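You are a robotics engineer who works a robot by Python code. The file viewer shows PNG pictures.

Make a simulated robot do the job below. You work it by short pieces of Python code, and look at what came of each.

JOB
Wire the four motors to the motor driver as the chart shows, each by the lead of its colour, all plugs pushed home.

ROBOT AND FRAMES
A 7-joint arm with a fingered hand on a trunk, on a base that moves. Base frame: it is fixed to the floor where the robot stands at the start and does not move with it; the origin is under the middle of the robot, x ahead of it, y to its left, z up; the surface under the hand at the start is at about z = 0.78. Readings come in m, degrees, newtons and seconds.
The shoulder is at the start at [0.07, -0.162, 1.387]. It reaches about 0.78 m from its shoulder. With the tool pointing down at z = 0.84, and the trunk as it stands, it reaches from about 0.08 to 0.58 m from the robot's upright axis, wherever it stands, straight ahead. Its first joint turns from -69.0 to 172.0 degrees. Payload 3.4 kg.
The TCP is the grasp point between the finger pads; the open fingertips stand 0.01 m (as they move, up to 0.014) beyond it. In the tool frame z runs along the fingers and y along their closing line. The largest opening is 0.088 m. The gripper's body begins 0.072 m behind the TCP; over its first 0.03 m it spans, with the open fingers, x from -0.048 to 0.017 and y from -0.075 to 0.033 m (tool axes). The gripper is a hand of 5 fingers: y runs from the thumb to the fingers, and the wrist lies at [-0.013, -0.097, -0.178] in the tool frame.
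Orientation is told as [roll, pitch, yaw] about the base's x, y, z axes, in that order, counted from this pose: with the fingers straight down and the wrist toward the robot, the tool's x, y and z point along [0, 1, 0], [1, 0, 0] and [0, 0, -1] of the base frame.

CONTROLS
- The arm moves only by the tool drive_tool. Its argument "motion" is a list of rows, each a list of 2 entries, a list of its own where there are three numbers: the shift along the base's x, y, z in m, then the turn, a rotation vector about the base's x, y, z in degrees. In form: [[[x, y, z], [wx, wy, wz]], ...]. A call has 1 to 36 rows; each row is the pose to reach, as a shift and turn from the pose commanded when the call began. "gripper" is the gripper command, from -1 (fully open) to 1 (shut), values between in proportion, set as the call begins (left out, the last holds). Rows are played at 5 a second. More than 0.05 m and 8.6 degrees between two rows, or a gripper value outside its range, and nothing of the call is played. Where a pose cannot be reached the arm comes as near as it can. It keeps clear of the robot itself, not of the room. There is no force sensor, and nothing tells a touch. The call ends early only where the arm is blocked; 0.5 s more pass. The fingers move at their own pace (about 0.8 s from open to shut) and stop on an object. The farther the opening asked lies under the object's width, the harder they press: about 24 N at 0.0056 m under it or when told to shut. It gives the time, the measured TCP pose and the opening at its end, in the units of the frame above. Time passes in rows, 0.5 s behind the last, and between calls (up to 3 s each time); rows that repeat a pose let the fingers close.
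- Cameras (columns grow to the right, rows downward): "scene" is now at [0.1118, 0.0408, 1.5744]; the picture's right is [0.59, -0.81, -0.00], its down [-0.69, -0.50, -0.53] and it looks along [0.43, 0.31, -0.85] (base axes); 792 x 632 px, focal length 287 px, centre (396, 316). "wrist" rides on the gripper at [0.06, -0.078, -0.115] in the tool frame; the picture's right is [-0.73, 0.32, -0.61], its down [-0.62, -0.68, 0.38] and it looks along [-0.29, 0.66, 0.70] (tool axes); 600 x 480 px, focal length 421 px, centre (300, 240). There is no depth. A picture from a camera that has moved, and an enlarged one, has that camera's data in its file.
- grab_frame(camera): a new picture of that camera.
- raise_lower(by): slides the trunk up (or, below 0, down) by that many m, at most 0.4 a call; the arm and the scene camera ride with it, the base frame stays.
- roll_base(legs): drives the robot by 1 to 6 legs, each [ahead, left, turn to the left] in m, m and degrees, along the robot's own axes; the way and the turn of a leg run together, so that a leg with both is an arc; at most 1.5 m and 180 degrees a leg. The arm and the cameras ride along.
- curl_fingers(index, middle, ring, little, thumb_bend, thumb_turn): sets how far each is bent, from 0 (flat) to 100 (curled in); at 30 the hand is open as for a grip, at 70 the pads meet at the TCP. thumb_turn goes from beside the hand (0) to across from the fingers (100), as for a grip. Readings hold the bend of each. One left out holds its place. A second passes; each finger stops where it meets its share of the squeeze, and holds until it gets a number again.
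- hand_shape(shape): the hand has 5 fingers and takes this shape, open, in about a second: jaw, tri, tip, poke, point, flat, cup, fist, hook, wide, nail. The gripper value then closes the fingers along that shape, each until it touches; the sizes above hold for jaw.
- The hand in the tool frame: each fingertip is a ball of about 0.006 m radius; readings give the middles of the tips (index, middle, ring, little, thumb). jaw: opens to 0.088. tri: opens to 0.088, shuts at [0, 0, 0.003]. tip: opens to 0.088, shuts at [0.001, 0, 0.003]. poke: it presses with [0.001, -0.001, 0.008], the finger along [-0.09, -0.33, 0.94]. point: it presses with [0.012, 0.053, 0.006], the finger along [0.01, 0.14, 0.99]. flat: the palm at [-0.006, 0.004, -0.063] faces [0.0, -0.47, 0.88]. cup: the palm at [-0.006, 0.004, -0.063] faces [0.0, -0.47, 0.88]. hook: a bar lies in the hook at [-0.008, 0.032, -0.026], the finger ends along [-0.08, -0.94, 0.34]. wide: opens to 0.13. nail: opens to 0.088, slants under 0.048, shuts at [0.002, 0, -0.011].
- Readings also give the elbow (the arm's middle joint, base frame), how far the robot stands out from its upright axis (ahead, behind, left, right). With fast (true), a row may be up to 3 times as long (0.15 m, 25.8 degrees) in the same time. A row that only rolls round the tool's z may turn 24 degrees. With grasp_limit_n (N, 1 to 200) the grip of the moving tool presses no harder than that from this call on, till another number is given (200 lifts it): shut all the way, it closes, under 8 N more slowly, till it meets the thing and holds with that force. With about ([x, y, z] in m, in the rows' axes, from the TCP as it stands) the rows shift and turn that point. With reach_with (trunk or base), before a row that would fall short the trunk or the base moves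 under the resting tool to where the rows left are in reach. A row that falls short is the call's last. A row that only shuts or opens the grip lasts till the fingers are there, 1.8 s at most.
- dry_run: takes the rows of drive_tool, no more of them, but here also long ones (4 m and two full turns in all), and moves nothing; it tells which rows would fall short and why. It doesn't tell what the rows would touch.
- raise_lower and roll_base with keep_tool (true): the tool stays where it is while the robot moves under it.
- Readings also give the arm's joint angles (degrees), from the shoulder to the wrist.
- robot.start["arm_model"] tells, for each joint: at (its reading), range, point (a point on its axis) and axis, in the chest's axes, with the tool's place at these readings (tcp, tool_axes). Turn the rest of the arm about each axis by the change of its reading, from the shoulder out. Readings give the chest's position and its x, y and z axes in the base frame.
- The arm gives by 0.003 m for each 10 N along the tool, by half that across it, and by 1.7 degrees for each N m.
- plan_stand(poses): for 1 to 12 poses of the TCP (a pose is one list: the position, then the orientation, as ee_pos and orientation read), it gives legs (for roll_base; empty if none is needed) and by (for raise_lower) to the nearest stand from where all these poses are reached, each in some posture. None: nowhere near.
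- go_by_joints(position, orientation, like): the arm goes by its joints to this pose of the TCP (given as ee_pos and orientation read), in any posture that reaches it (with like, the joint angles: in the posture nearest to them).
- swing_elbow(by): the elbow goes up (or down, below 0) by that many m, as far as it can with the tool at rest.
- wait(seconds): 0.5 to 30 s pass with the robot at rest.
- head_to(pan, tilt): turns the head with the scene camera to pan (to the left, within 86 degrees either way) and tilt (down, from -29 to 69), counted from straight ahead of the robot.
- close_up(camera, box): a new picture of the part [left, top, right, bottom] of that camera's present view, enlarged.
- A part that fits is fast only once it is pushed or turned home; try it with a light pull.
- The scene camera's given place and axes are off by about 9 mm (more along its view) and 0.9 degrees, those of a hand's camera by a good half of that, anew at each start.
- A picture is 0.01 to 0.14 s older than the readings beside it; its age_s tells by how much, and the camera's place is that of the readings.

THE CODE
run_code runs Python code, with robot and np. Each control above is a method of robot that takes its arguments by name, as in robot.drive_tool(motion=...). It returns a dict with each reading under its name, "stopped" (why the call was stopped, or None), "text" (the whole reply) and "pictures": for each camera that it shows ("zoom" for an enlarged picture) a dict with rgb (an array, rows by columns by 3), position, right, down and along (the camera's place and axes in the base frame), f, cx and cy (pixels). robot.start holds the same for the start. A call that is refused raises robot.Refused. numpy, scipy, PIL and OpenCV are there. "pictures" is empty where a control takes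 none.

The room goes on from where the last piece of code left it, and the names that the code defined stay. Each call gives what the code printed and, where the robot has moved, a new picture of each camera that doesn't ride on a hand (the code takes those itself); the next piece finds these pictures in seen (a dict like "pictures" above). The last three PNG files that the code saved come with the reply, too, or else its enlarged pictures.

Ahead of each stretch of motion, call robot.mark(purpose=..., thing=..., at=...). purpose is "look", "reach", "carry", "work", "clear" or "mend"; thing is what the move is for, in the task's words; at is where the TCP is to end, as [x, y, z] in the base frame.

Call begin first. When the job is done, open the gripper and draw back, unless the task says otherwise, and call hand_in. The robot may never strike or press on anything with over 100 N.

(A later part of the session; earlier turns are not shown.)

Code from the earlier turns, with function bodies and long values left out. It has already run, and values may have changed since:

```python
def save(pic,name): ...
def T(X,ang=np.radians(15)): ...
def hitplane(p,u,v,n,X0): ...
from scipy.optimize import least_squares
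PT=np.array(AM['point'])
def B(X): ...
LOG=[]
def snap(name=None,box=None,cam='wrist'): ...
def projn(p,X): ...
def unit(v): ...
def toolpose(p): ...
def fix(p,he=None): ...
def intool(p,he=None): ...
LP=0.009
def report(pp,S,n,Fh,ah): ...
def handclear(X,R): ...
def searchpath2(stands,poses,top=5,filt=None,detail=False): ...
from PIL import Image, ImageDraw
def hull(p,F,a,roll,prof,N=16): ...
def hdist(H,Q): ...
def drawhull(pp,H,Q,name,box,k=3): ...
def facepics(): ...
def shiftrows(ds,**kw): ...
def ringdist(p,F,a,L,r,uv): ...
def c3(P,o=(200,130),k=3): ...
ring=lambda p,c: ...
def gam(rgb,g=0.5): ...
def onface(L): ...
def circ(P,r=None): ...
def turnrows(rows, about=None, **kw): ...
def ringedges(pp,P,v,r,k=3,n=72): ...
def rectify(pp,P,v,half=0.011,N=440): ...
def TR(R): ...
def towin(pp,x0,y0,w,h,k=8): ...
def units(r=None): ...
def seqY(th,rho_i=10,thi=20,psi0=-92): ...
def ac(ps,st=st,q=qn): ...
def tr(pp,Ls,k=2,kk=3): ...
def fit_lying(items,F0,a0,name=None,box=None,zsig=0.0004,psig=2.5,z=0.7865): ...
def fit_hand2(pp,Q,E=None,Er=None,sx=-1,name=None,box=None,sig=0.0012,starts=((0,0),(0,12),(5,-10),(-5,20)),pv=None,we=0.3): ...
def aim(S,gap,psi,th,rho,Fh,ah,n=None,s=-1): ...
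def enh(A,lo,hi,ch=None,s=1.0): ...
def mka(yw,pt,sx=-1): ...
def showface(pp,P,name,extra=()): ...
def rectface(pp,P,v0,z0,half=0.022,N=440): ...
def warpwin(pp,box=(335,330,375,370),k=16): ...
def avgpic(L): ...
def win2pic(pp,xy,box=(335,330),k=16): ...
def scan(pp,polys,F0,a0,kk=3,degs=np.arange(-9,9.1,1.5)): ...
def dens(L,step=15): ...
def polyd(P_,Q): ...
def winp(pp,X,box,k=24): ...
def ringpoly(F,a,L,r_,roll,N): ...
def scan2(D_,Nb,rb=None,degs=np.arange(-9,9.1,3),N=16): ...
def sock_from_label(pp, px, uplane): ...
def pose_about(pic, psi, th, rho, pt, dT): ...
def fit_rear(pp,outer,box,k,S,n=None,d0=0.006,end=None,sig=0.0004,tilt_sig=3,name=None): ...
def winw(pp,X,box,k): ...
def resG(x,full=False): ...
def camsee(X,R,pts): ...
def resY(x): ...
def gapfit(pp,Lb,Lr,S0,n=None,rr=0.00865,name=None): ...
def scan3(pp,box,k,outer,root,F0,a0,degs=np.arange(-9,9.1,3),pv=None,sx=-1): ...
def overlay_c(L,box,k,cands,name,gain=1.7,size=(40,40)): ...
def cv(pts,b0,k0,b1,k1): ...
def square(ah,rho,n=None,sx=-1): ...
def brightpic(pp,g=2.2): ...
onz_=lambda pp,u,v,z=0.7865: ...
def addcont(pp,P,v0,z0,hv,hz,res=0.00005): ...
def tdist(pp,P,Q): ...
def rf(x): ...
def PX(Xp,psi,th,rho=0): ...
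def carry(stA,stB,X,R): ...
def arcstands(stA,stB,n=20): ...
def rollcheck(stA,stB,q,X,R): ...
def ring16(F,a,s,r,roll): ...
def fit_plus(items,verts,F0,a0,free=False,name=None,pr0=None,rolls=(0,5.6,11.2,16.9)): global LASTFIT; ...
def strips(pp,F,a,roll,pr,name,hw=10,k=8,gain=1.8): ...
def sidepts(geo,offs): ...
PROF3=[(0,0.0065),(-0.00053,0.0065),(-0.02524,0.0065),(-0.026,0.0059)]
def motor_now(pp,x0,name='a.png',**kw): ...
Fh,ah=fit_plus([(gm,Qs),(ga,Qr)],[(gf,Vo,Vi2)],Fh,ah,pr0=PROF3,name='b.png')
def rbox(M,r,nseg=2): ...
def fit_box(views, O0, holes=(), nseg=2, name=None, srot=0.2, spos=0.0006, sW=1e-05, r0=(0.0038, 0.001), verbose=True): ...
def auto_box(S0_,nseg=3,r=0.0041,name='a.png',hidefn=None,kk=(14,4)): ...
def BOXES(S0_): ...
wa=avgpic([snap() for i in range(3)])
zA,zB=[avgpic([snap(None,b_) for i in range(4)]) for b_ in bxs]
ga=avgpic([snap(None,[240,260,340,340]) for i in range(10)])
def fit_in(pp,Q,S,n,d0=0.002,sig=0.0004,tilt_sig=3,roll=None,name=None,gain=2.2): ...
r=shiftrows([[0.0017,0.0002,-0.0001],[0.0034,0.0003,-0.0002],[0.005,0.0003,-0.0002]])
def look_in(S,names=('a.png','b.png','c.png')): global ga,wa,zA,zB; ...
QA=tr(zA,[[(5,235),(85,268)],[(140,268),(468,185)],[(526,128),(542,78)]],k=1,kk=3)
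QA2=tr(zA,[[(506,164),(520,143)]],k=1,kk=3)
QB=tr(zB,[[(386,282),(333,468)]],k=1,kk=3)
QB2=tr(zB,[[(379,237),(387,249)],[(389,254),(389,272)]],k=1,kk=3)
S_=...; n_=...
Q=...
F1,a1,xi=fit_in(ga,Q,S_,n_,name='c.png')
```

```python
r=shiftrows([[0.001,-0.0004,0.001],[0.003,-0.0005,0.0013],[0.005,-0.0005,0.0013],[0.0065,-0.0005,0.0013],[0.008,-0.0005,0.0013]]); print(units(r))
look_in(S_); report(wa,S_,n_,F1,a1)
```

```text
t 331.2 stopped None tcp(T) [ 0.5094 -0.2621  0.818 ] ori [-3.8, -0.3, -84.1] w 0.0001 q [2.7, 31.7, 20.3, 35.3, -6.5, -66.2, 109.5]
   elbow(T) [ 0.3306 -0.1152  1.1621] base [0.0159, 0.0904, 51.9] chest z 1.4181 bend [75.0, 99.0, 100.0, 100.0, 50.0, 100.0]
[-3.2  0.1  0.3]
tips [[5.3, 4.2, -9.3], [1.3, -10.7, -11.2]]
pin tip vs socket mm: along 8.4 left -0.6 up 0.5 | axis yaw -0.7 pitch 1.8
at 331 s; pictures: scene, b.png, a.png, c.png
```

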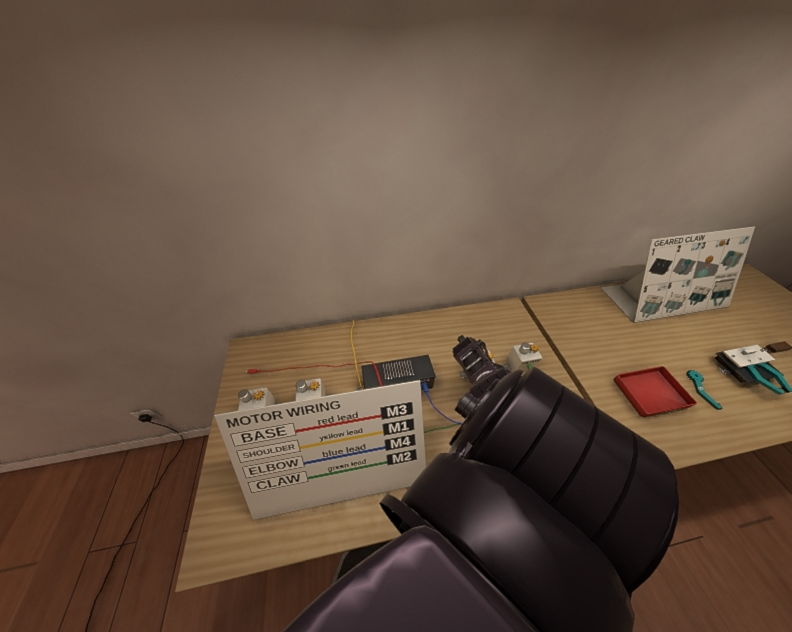

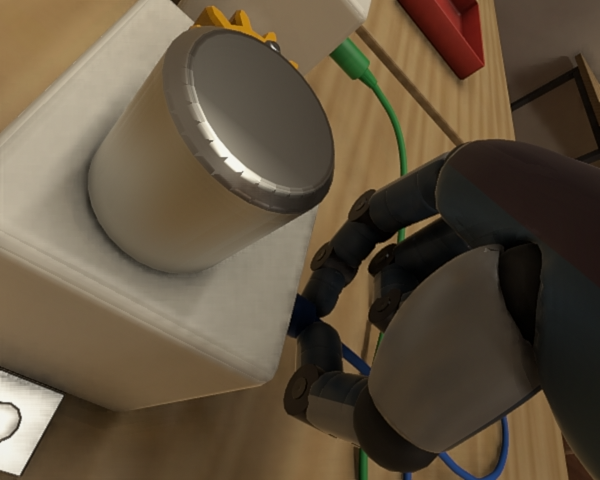

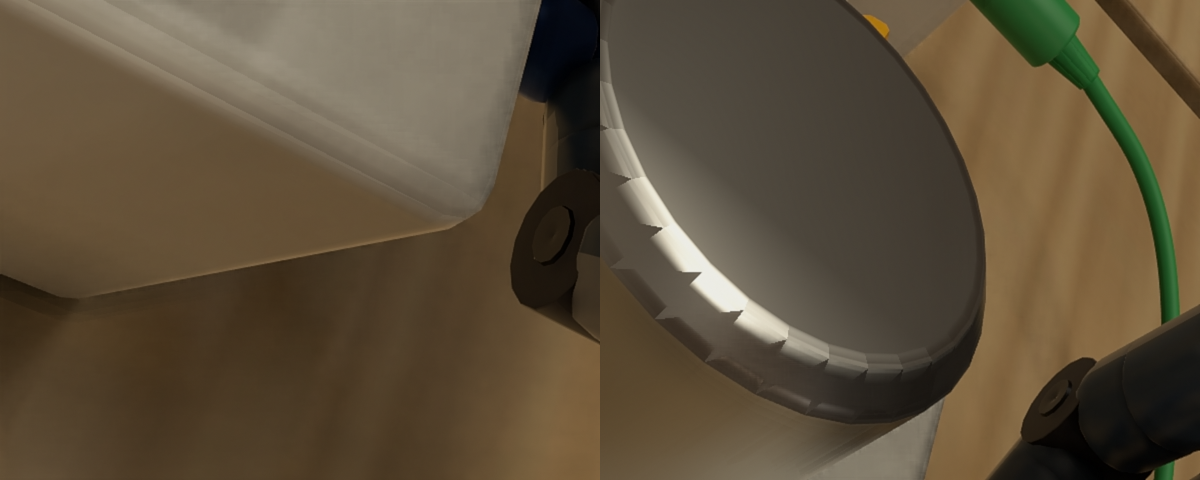

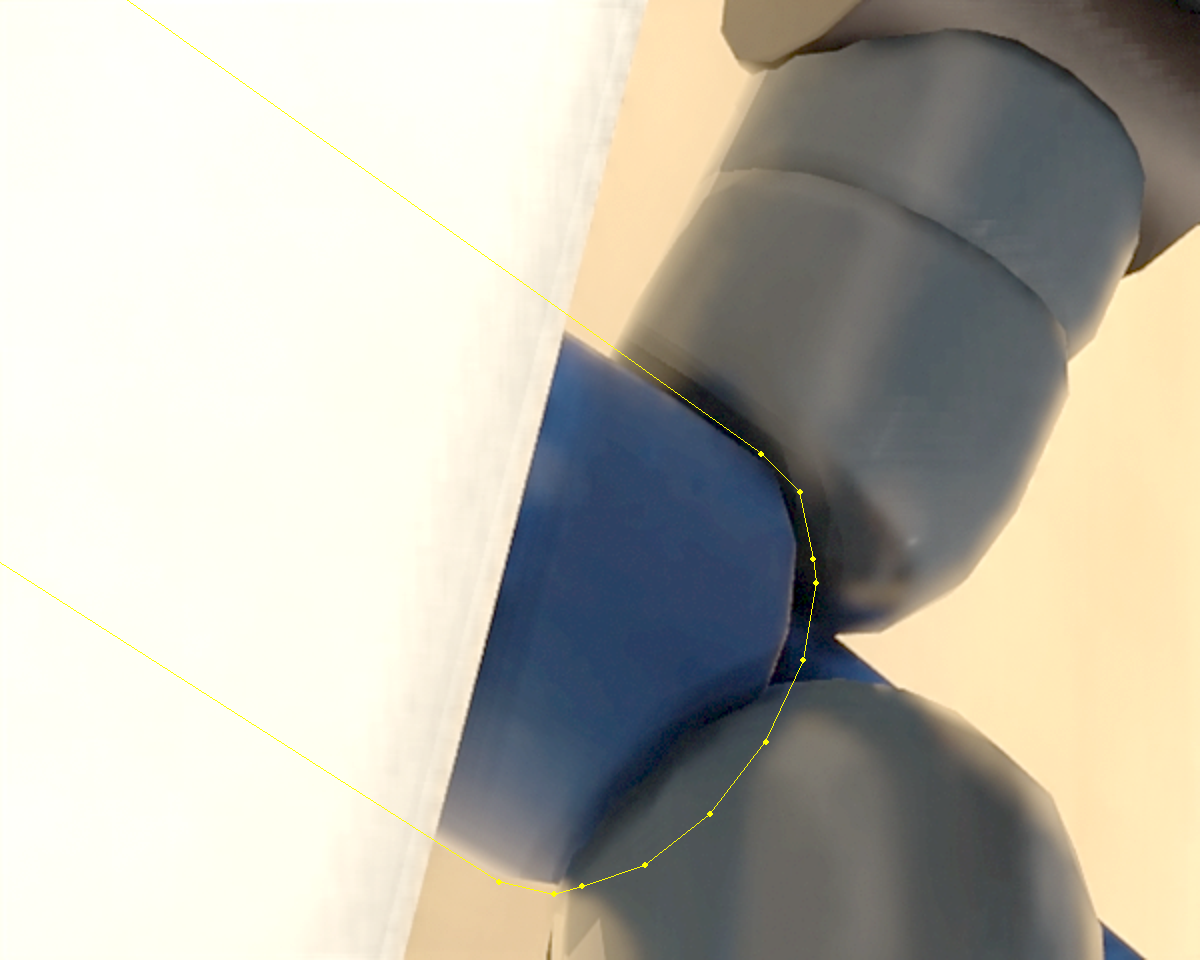

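```python
def depth_now(QA,QW,Q,name='a.png'):
    global S_,n_,F1,a1,xi
    S_,n_=fit_box([[(wa,QW),(zA,QA)]],B([0.5445,-0.2572,0.7821]),nseg=3,name=name,r0=(0.0041,0.00005))
    F1,a1,xi=fit_in(ga,Q,S_,n_,d0=0.008,name='c.png',tilt_sig=1)
QA=tr(zA,[[(5,275),(50,294)],[(90,296),(445,229)],[(496,178),(538,10)],[(457,225),(480,210)],[(485,203),(493,187)]],k=1,kk=3)
QW=tr(wa,[[(5,125),(132,5)],[(317,213),(299,288)]],k=1,kk=2)
Q=np.vstack([dens(np.array(L)/2,step=4) for L in [[(570,332),(612,357)],[(440,835),(500,870)]]]+[tr(ga,[[(680,400),(750,446)],[(778,482),(794,538)],[(794,552),(789,625)],[(785,638),(770,680)],[(512,876),(555,884)]],k=2,kk=2)])
depth_now(QA,QW,Q)
```

```text
cost 7.3 socket [ 0.5439 -0.2563  0.8262] yaw 14.48 r 4.10 dims [ 0.  0. -0.] cam turn [-0.04  0.16  0.1 ] []
cost 10.6 depth/left/up [ 8.8 -0.6 -0.1] yaw/pitch [1.4 1.1] rear in hand [ 7.3 -5.4 -7.6] roll 9.7
at 331 s; pictures: a.png, c.png
```

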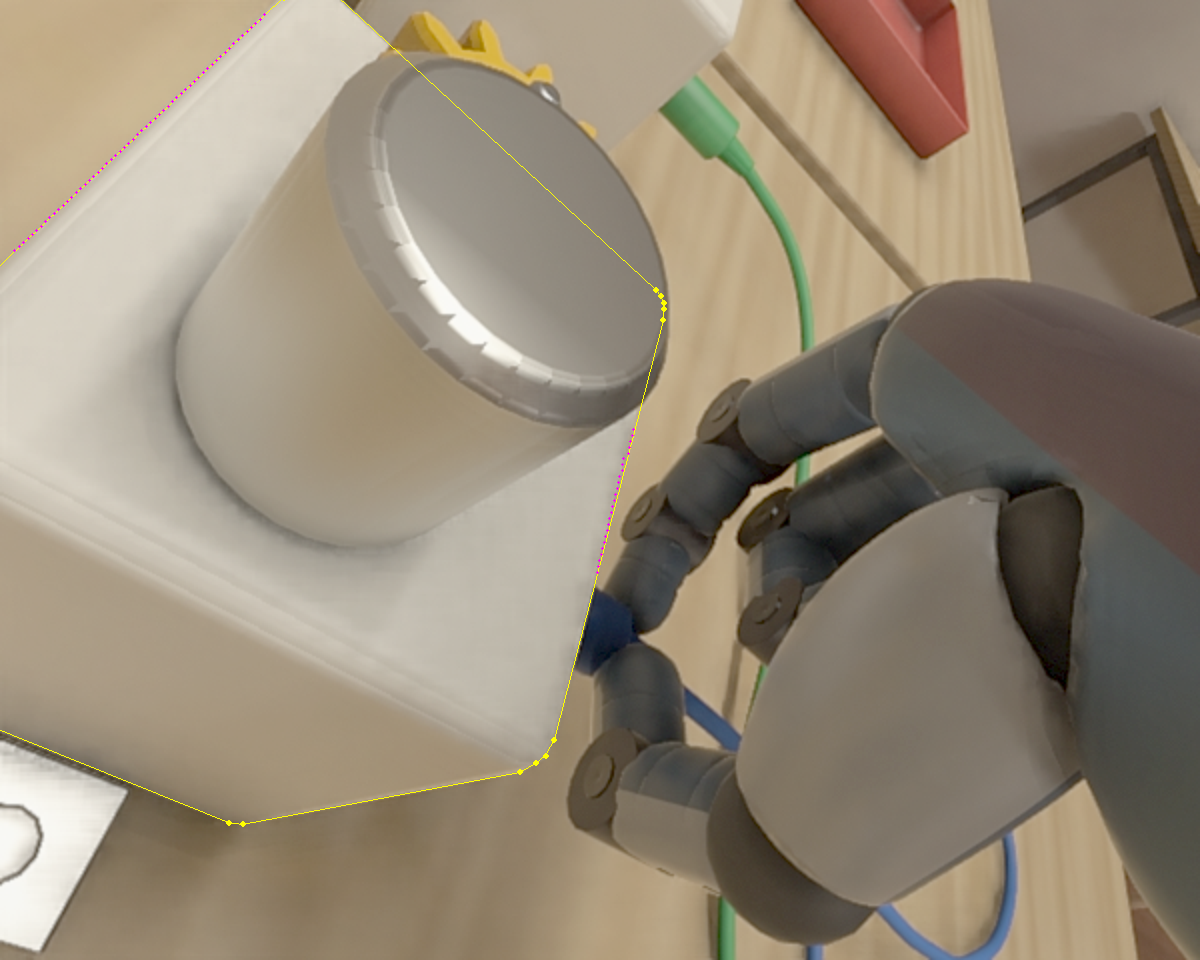

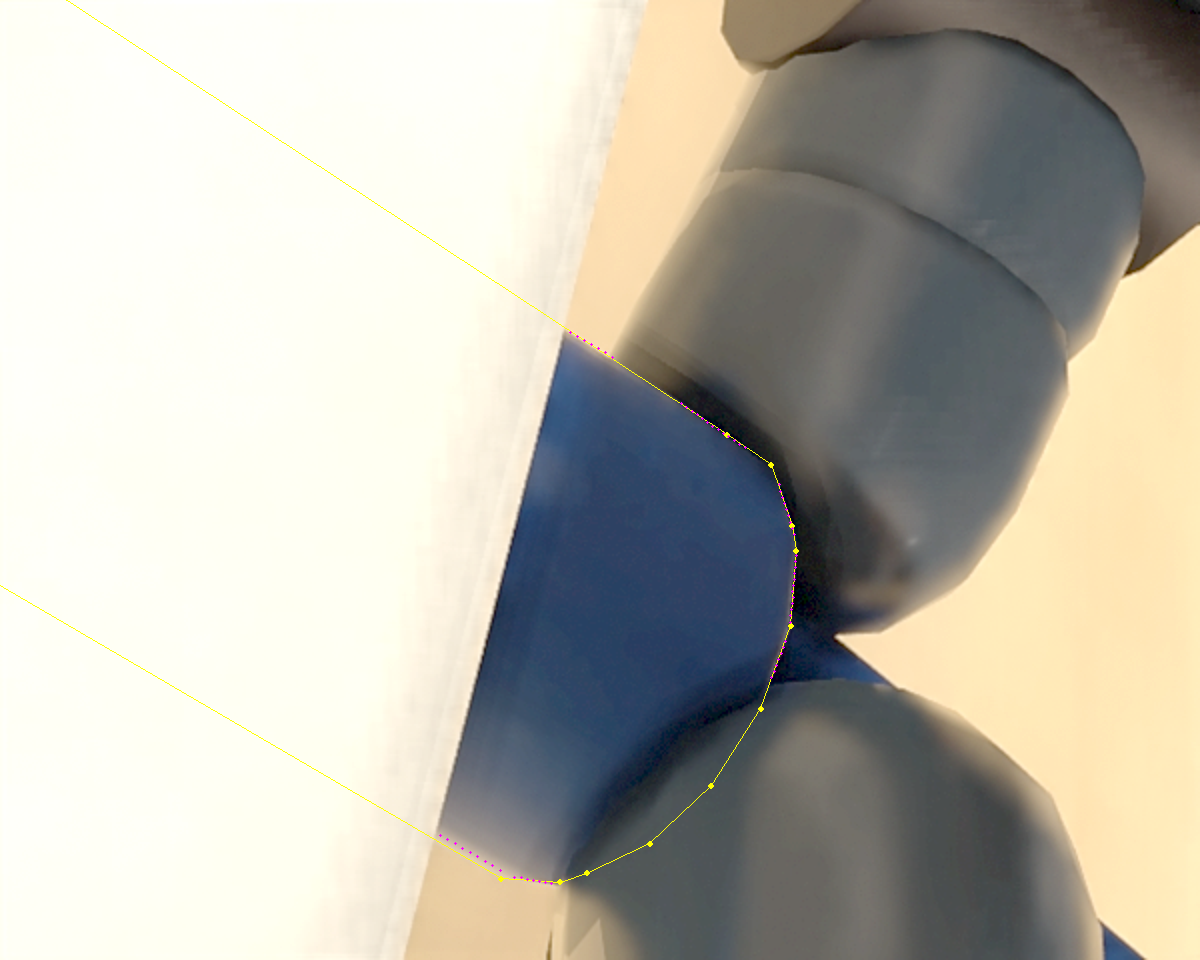

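```python
r=shiftrows([[0.0013,0.0004,0.0003],[0.0026,0.0005,0.0004],[0.0038,0.0005,0.0004]]); print(units(r))
look_in(S_); report(wa,S_,n_,F1,a1)
```

```text
t 332.2 stopped None tcp(T) [ 0.5125 -0.2617  0.8184] ori [-3.9, -0.4, -84.1] w 0.0001 q [4.0, 32.0, 19.9, 33.6, -6.8, -65.7, 109.5]
   elbow(T) [ 0.3335 -0.1133  1.1654] base [0.0159, 0.0904, 51.9] chest z 1.418 bend [75.0, 99.0, 100.0, 100.0, 50.0, 100.0]
[-3.9  0.3  0.4]
tips [[3.8, 4.9, -9.1], [-0.9, -10.5, -11.2]]
pin tip vs socket mm: along 12.2 left -0.9 up -0.4 | axis yaw 1.4 pitch 1.0
at 332 s; pictures: scene, b.png, a.png, c.png
```

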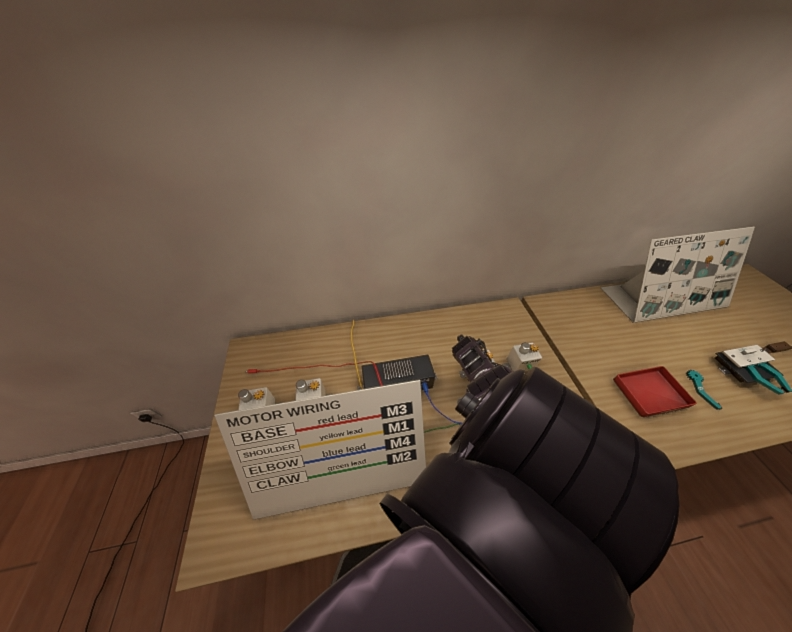

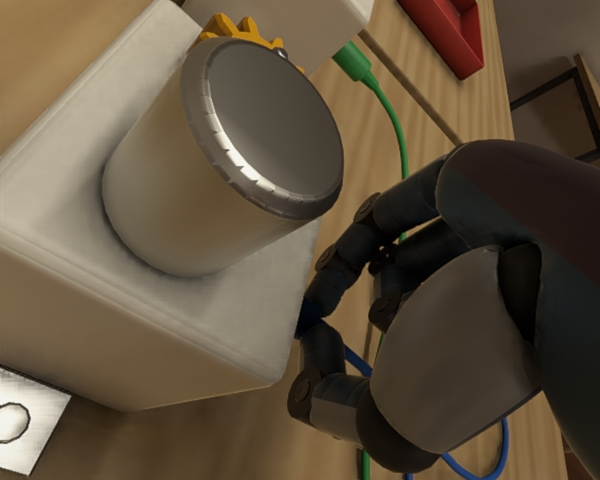

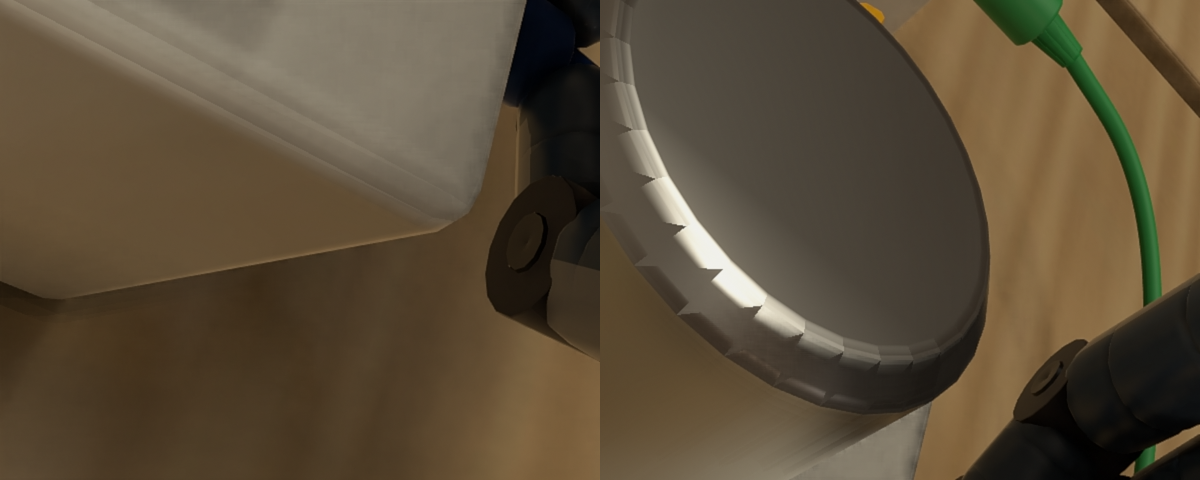

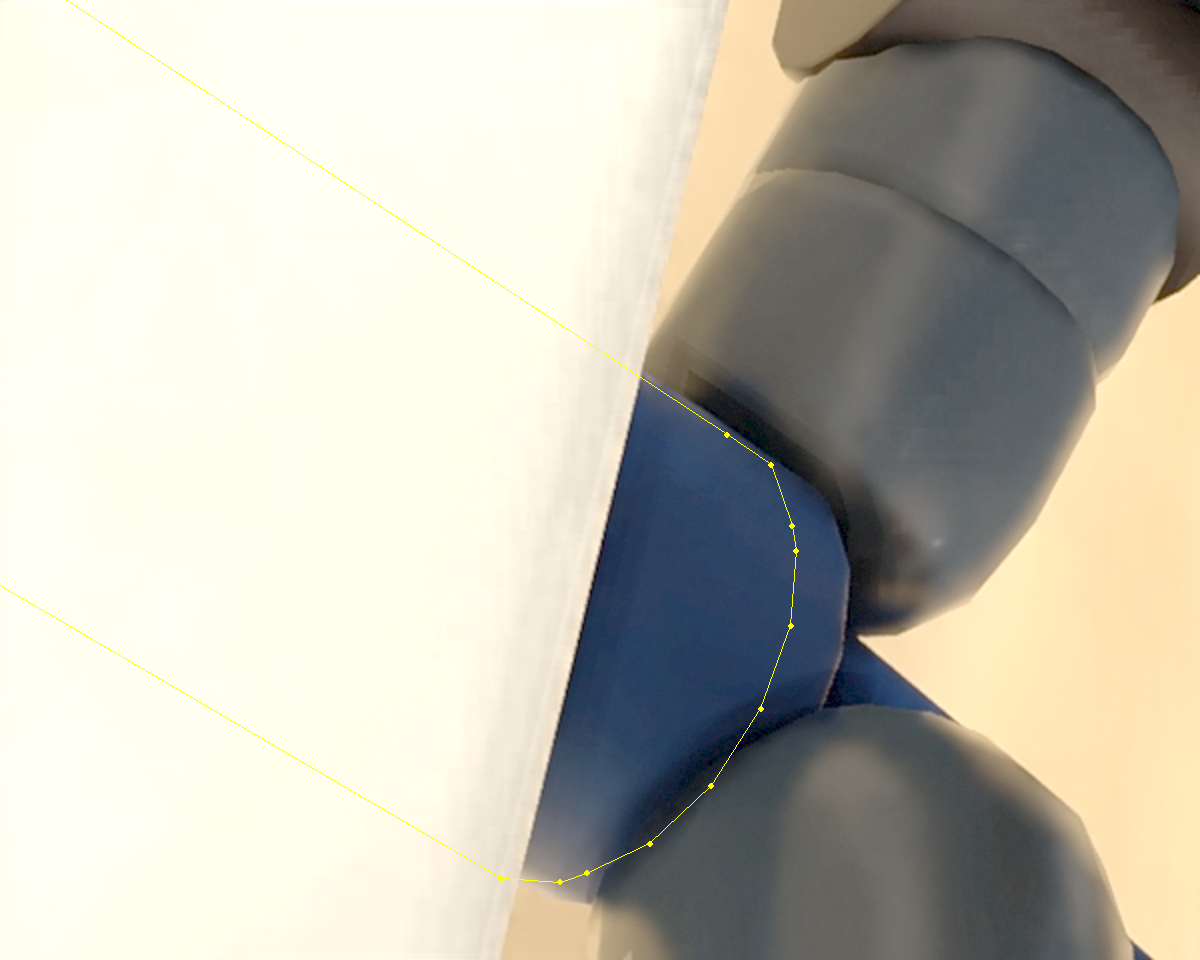

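```python
QA=tr(zA,[[(3,283),(32,294)],[(75,297),(430,233)],[(484,178),(524,10)],[(443,230),(466,216)],[(471,208),(479,192)]],k=1,kk=3)
QW=tr(wa,[[(5,152),(150,8)],[(319,223),(304,290)],[(178,5),(198,23)]],k=1,kk=2)
Q=np.vstack([dens(np.array(L)/2,step=4) for L in [[(646,372),(690,400)],[(522,880),(540,890)]]]+[tr(ga,[[(720,420),(800,478)],[(832,512),(848,566)],[(849,580),(843,650)],[(838,665),(824,703)],[(548,893),(588,903)]],k=2,kk=2)])
depth_now(QA,QW,Q)
```

```text
cost 13.9 socket [ 0.5452 -0.2573  0.8255] yaw 14.58 r 4.10 dims [ 0.  0. -0.] cam turn [-0.01  0.17  0.05] []
cost 6.1 depth/left/up [ 8.7 -0.7 -0. ] yaw/pitch [0.7 1. ] rear in hand [ 5.3 -4.6 -7.1] roll -12.4
at 332 s; pictures: a.png, c.png
```

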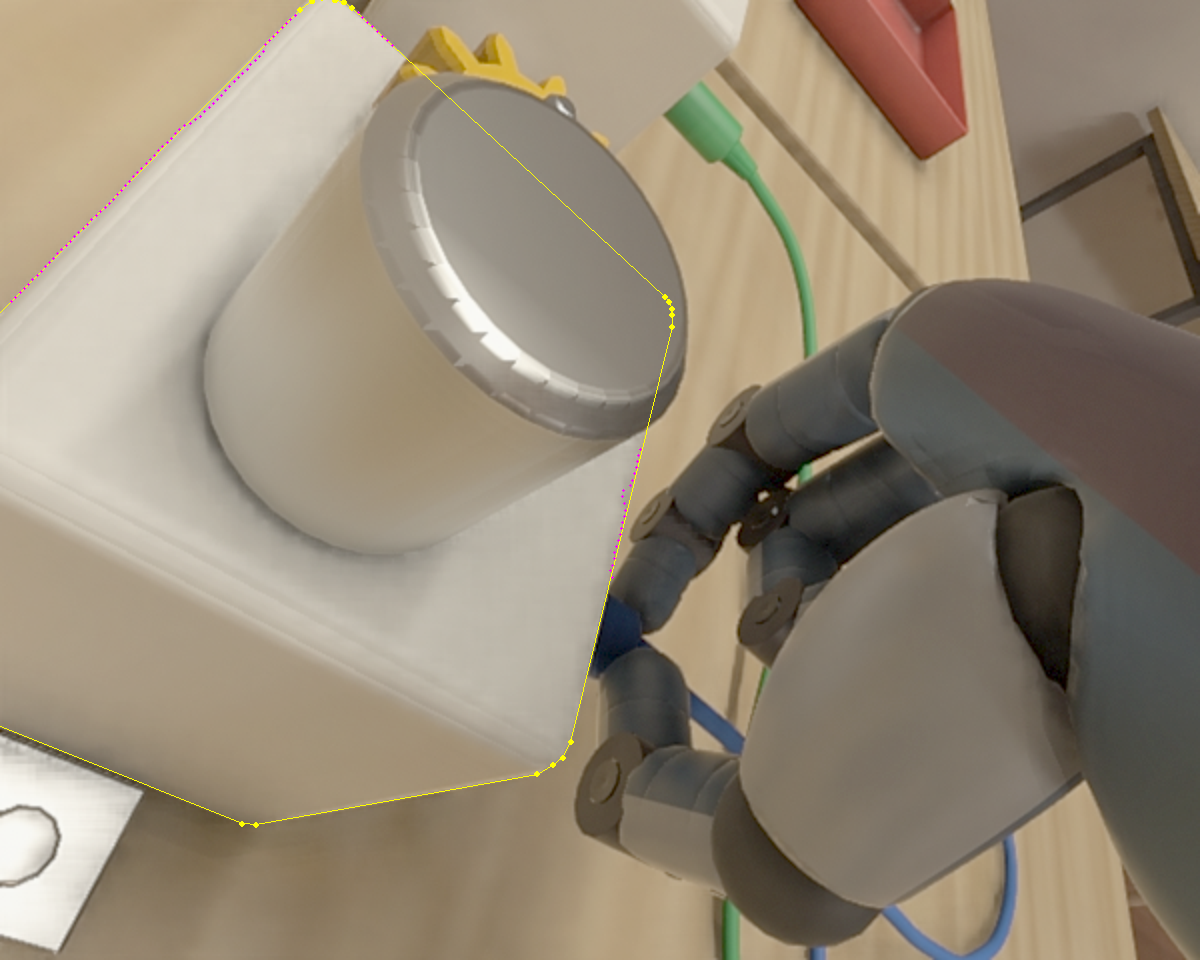

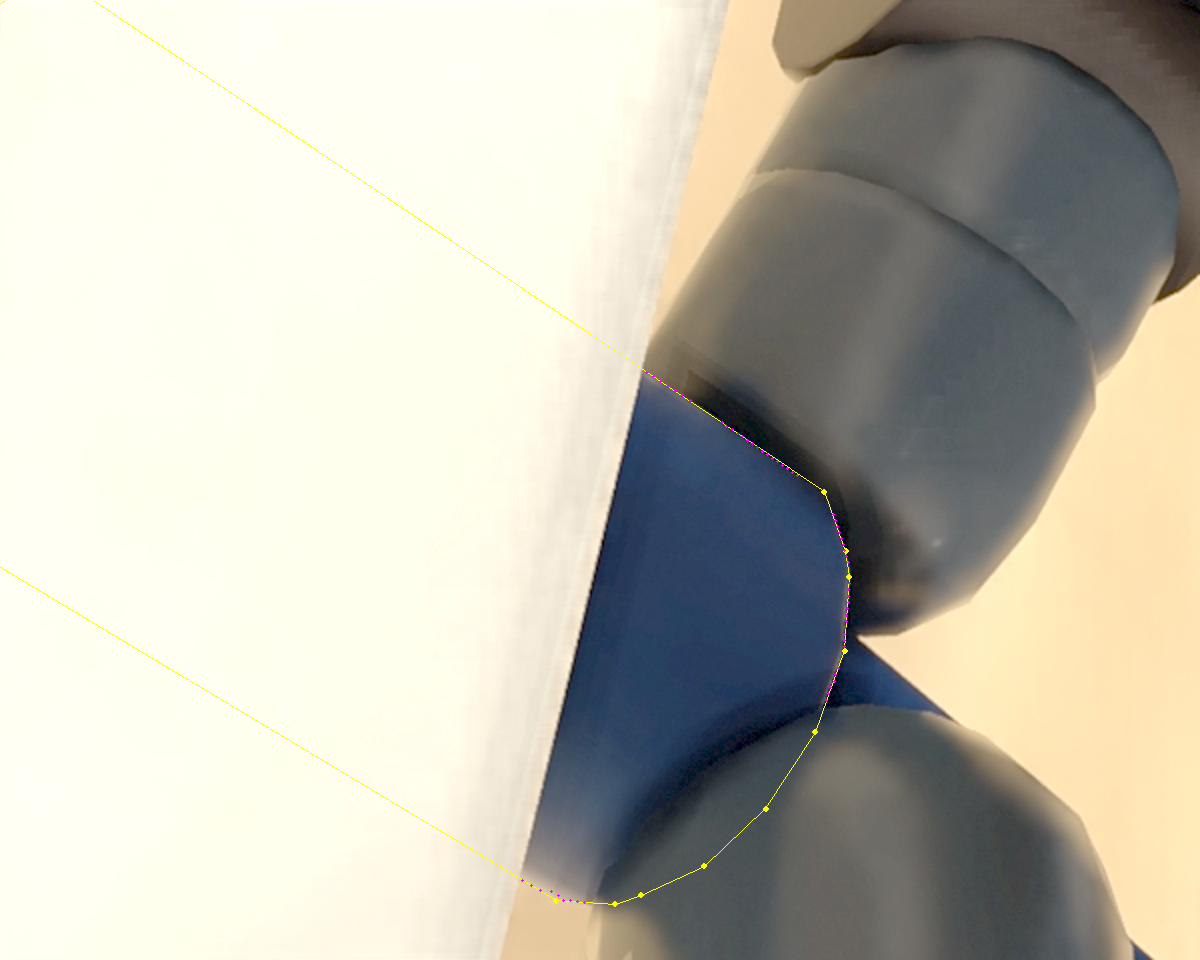

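```python
robot.mark(purpose='clear',thing='blue plug in the ELBOW motor',at=B([0.470,-0.262,0.845]).tolist())
r=shiftrows([[-0.003,0,0],[-0.007,0,0],[-0.0105,-0.0003,-0.0005]]); print(units(r))
r=shiftrows([[0,0,0],[0,0,0],[-0.001,0,0.001],[-0.003,0,0.006],[-0.008,0,0.014],[-0.018,0,0.021],[-0.030,0,0.026],[-0.037,0,0.028]],gripper=0.3,grasp_limit_n=200)
snap(); w=snap('a.png'); print(T(fix(w)['position'])); c_=projn(fix(w),B([0.535,-0.2572,0.826]))[0]
g=avgpic([snap(None,[c_[0]-60,c_[1]-48,c_[0]+60,c_[1]+48]) for i in range(5)]); gam(np.clip(g['rgb']*1.6,0,255).astype(np.uint8),0.7).resize((1200,960),Image.BICUBIC).save('b.png')
```

```text
t 333.2 stopped None tcp(T) [ 0.5102 -0.2623  0.8177] ori [-3.3, -0.2, -84.0] w 0.0001 q [0.8, 31.1, 20.9, 38.7, -6.2, -67.4, 109.7]
   elbow(T) [ 0.322  -0.1156  1.1596] base [0.0162, 0.0904, 51.9] chest z 1.4184 bend [76.0, 99.0, 100.0, 100.0, 50.0, 100.0]
[-0.1  0.1  0. ]
t 336.0 stopped None tcp(T) [ 0.4735 -0.2607  0.8464] ori [-3.3, -0.2, -84.0] w 0.0305 q [-14.1, 27.3, 26.0, 64.4, -3.4, -79.6, 109.4]
   elbow(T) [ 0.2548 -0.1477  1.1546] base [0.016, 0.0904, 51.9] chest z 1.4185 bend [65.0, 93.0, 95.0, 96.0, 46.0, 100.0]
[ 0.552  -0.1957  0.9515]
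at 336 s; pictures: scene, a.png, b.png
```

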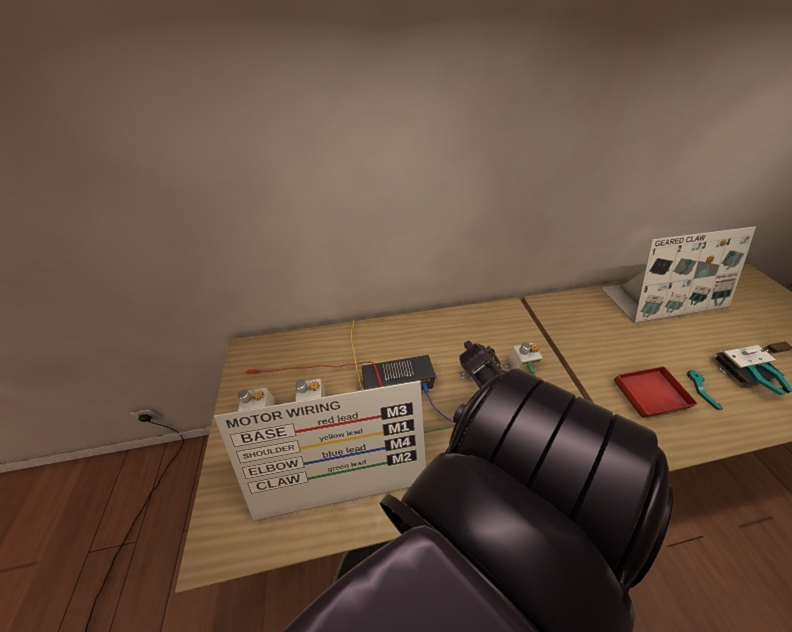

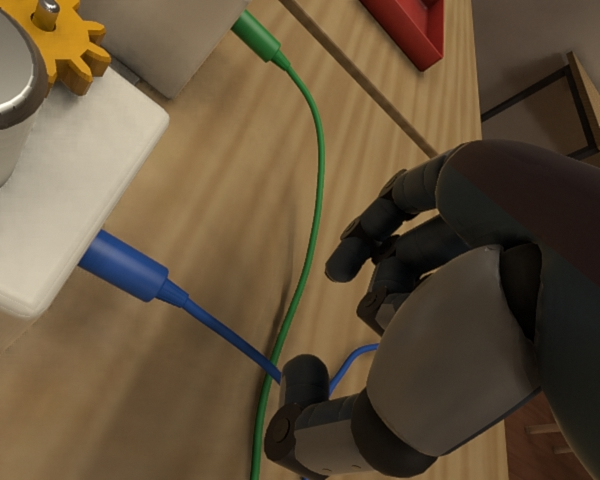

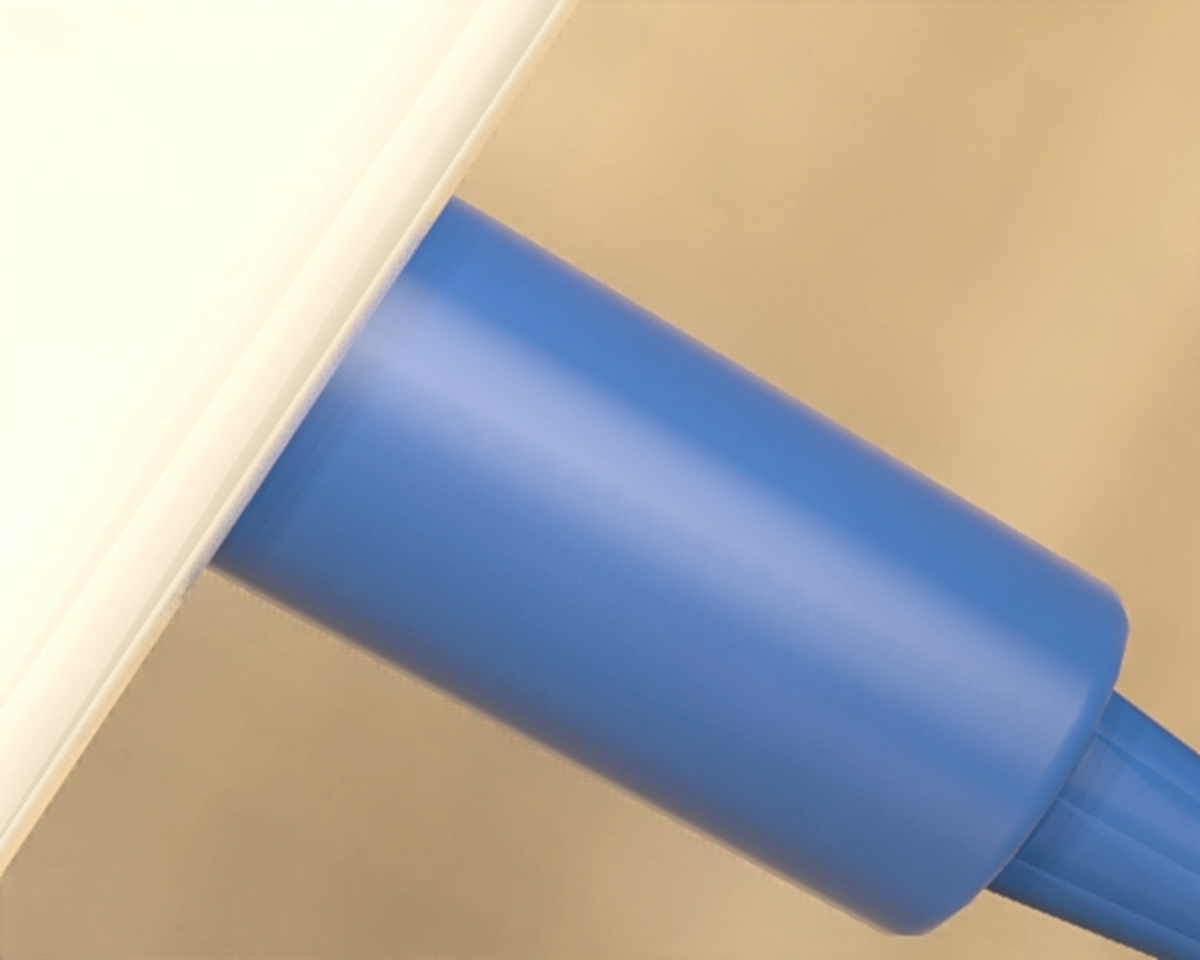

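```python
zA=avgpic([snap(None,[0,190,175,330]) for i in range(3)]); zB=avgpic([snap(None,[60,30,235,170]) for i in range(3)])
wa=avgpic([snap() for i in range(4)])
QW=tr(wa,[[(113,59),(162,107)],[(168,124),(104,225)],[(76,270),(47,311)]],k=1,kk=2); QW2=tr(wa,[[(35,322),(5,350)]],k=1,kk=2)
Qe=tr(g,[[(570,12),(462,180)],[(198,582),(8,868)]],k=2,kk=4)
S_,n_=fit_box([[(wa,np.vstack([QW,QW2])),(g,Qe)]],B([0.5445,-0.2572,0.7815]),nseg=3,name='a.png',r0=(0.0041,0.00005))
Q=np.vstack([tr(g,[[(462,201),(1108,583)],[(222,576),(870,926)],[(1120,598),(1128,628)],[(1127,640),(1116,682)],[(890,935),(920,935)],[(930,932),(980,896)]],k=2,kk=2)])
_=fit_in(g,Q,S_,n_,d0=0.009,name='c.png',tilt_sig=1,gain=1.3,sig=0.0007)
sc=snap('b.png',[325,305,425,385],cam='scene')
```

```text
cost 16.6 socket [ 0.5454 -0.2558  0.8274] yaw 14.91 r 4.10 dims [ 0. -0.  0.] cam turn [ 0.01  0.06 -0.09] []
cost 13.3 depth/left/up [ 9.1 -0.4 -2. ] yaw/pitch [-0.1  1.1] rear in hand [ 47.1 -11.5  18.8] roll 22.4
at 336 s; pictures: a.png, c.png, b.png
```

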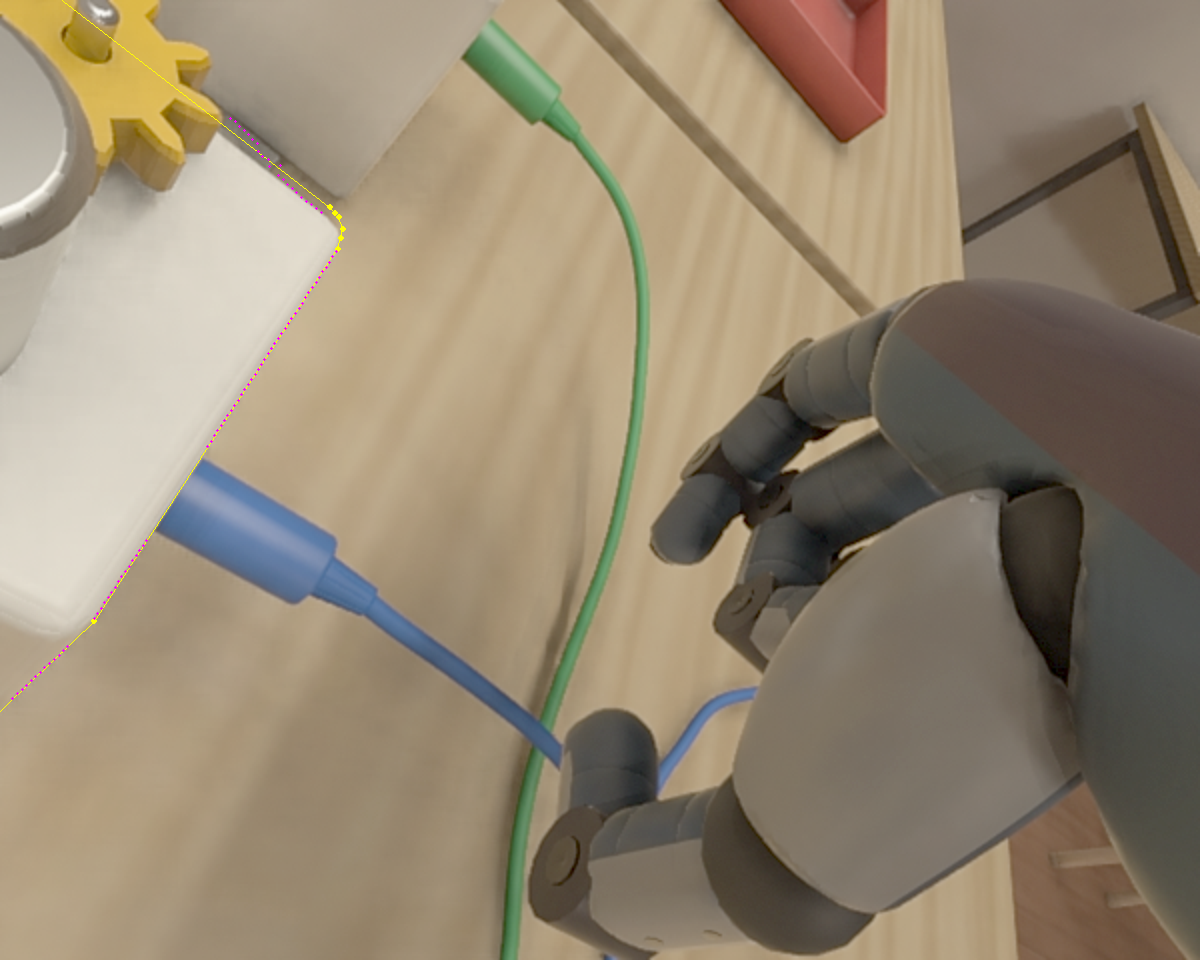

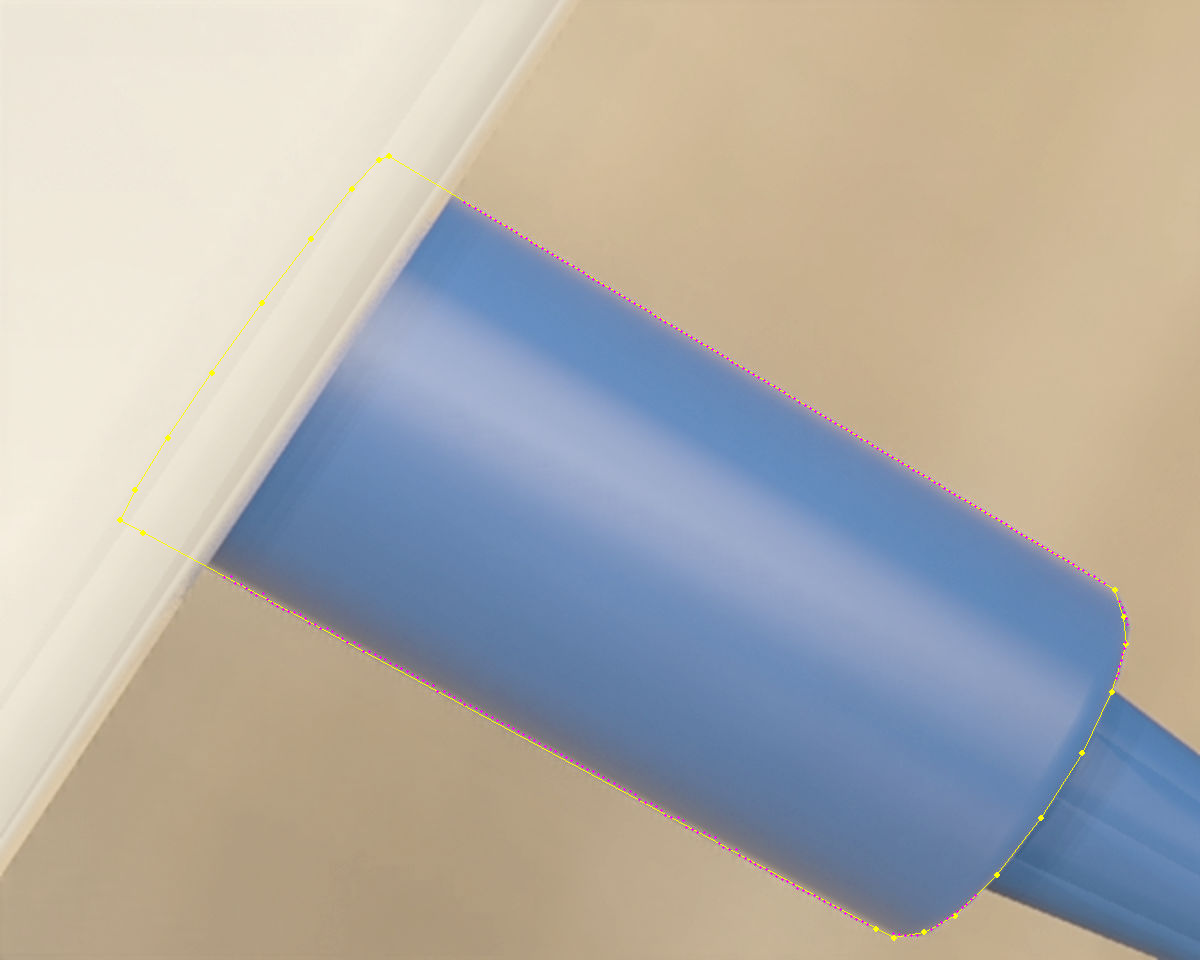

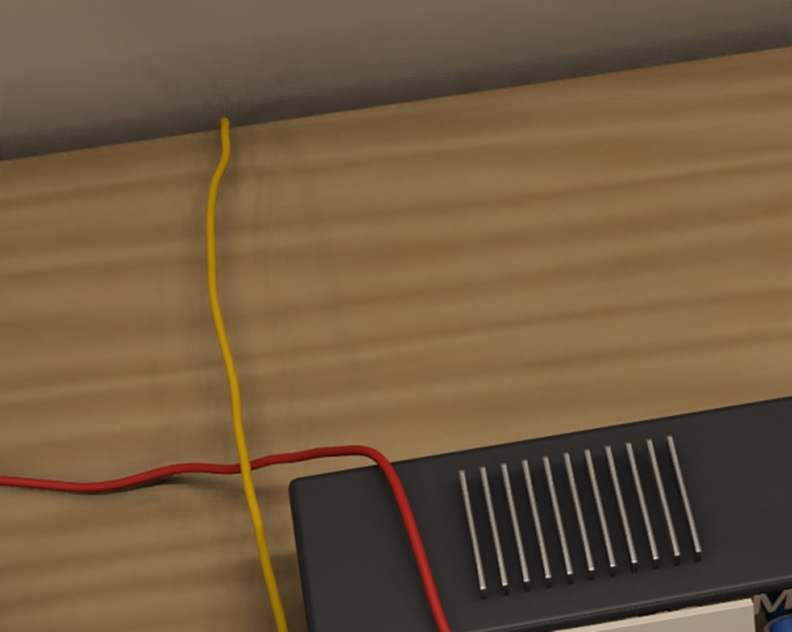

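```python
s1=snap(None,None,cam='scene'); s2=snap('a.png',[0,380,315,632],cam='scene')
for uv in ((182,437),(165,470),(140,505),(118,550),(100,590),(86,630)): print(uv,onz_(s1,*uv,0.0).round(2))
print(T(hitplane(s1,145,415,B([1,0,0]),B([0.87,0,0]))))
print([ (i,T(p['position']).round(2).tolist(),round(p['f'])) for i,p in enumerate(LOG) if p.get('cam')=='scene' and i>380])
print(PT)
```

```text
(182, 437) [ 0.87  1.15 -0.  ]
(165, 470) [0.71 1.19 0.  ]
(140, 505) [0.58 1.26 0.  ]
(118, 550) [0.41 1.29 0.  ]
(100, 590) [0.29 1.31 0.  ]
(86, 630) [0.18 1.31 0.  ]
[0.87   1.1362 0.316 ]
[(480, [0.16, -0.18, 1.39], 3780), (481, [0.16, -0.18, 1.39], 287), (569, [0.16, -0.18, 1.62], 3780), (577, [0.05, 0.48, 1.62], 1194), (578, [0.05, 0.48, 1.62], 287), (603, [0.15, 0.06, 1.62], 2268), (830, [0.17, 0.1, 1.62], 2268), (831, [0.17, 0.1, 1.62], 287), (832, [0.17, 0.1, 1.62], 720)]
[[ 0.0696 -0.0919  0.0002]
 [ 0.0696 -0.1585  0.0004]
 [ 0.0878 -0.2442  0.0306]
 [ 0.155  -0.4439  0.087 ]
 [ 0.2308 -0.4391  0.0421]
 [ 0.3617 -0.3771 -0.0606]
 [ 0.3948 -0.3773 -0.1045]]
at 336 s; pictures: a.png
```

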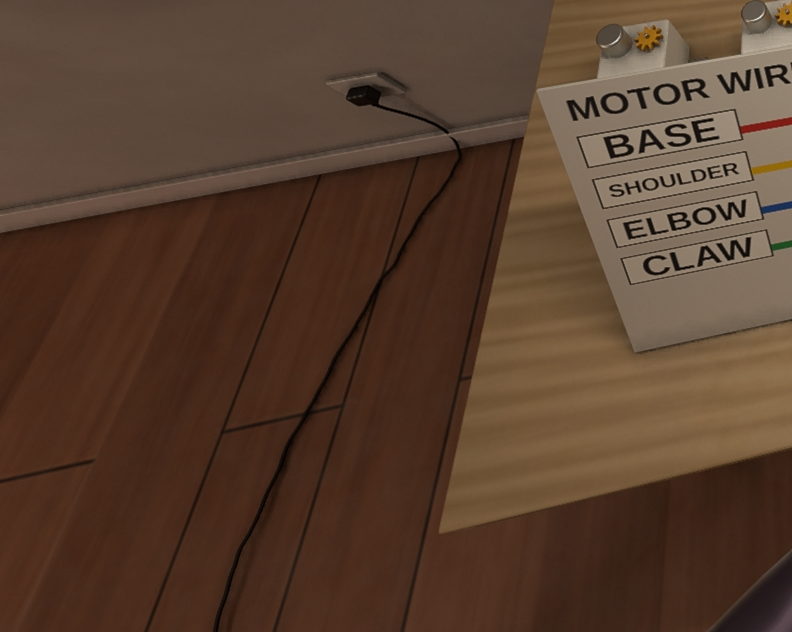

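```python
import time
t0=time.time()
stands=[(u,0.735,h,z) for u in (0.42,0.50,0.57) for h in (-50,-30,-10,10) for z in (1.15,1.22,1.29,1.36)]
cordP=[PX([0.74,0.125,0.87],0,10),PX([0.74,0.125,0.788],0,10),PX([0.80,0.125,0.84],0,32),PX([0.845,0.125,0.88],0,42),PX([0.845,0.125,1.0],0,42),PX([0.78,0.17,0.98],0,25),PX([0.68,0.19,0.85],0,8),PX([0.75,0.2,0.787],0,3)]
print([min(handclear(*p_).items(),key=lambda o:o[1]) for p_ in cordP])
res=searchpath2(stands,cordP,top=10); print(time.time()-t0)
```

```text
[('little', 77), ('fing', 7), ('little', 54), ('fing', 23), ('fing', 23), ('cam', 67), ('little', 53), ('fing', 6)]
[  0.5     0.735 -10.      1.36 ] mar 25 at [4, 6] clear 0.052 err 0.0 [[5, 66, -46, 69, 20, -42, 121], [7, 47, -43, 60, 9, -50, 117]]
[ 0.57   0.735 10.     1.36 ] mar 23 at [5, 5] clear 0.059 err 0.0 [[-22, 18, 70, 72, 15, -46, 37], [-15, 10, 64, 67, -7, -39, 47]]
[  0.57    0.735 -30.      1.36 ] mar 28 at [5, 5] clear 0.045 err 0.0 [[27, 58, -65, 72, 17, -44, 113], [24, 43, -66, 62, 7, -51, 117]]
[  0.42    0.735 -10.      1.22 ] mar 20 at [7, 2] clear 0.053 err 0.0 [[81, 9, 120, 85, -47, -33, -40], [74, -1, 127, 83, -43, -20, -38]]
[  0.42    0.735 -10.      1.29 ] mar 19 at [7, 2] clear 0.062 err 0.0 [[68, 9, 120, 73, -42, -29, -33], [63, 2, 128, 67, -48, -13, -27]]
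[ 0.5    0.735 10.     1.36 ] mar 19 at [5, 5] clear 0.036 err 0.0 [[-15, 23, 63, 68, 6, -48, 45], [-8, 14, 58, 61, -15, -42, 56]]
[  0.42    0.735 -10.      1.15 ] mar 18 at [7, 1] clear 0.053 err 0.0 [[90, 7, 115, 93, -56, -37, -38], [83, -4, 123, 95, -49, -25, -38]]
[  0.57    0.735 -10.      1.36 ] mar 17 at [5, 5] clear 0.041 err 0.0 [[-9, 21, 46, 76, 5, -50, 42], [-6, 11, 40, 69, -16, -43, 53]]
[  0.57    0.735 -50.      1.29 ] mar 24 at [3, 6] clear 0.035 err 0.0 [[72, 40, -116, 75, 33, -47, 119], [61, 29, -117, 70, 27, -55, 127]]
[  0.57    0.735 -30.      1.29 ] mar 20 at [7, 5] clear 0.034 err 0.0 [[44, 69, -83, 87, 24, -50, 118], [37, 55, -85, 83, 17, -61, 125]]
8.920032739639282
at 336 s; pictures: none, as the robot has not moved
```

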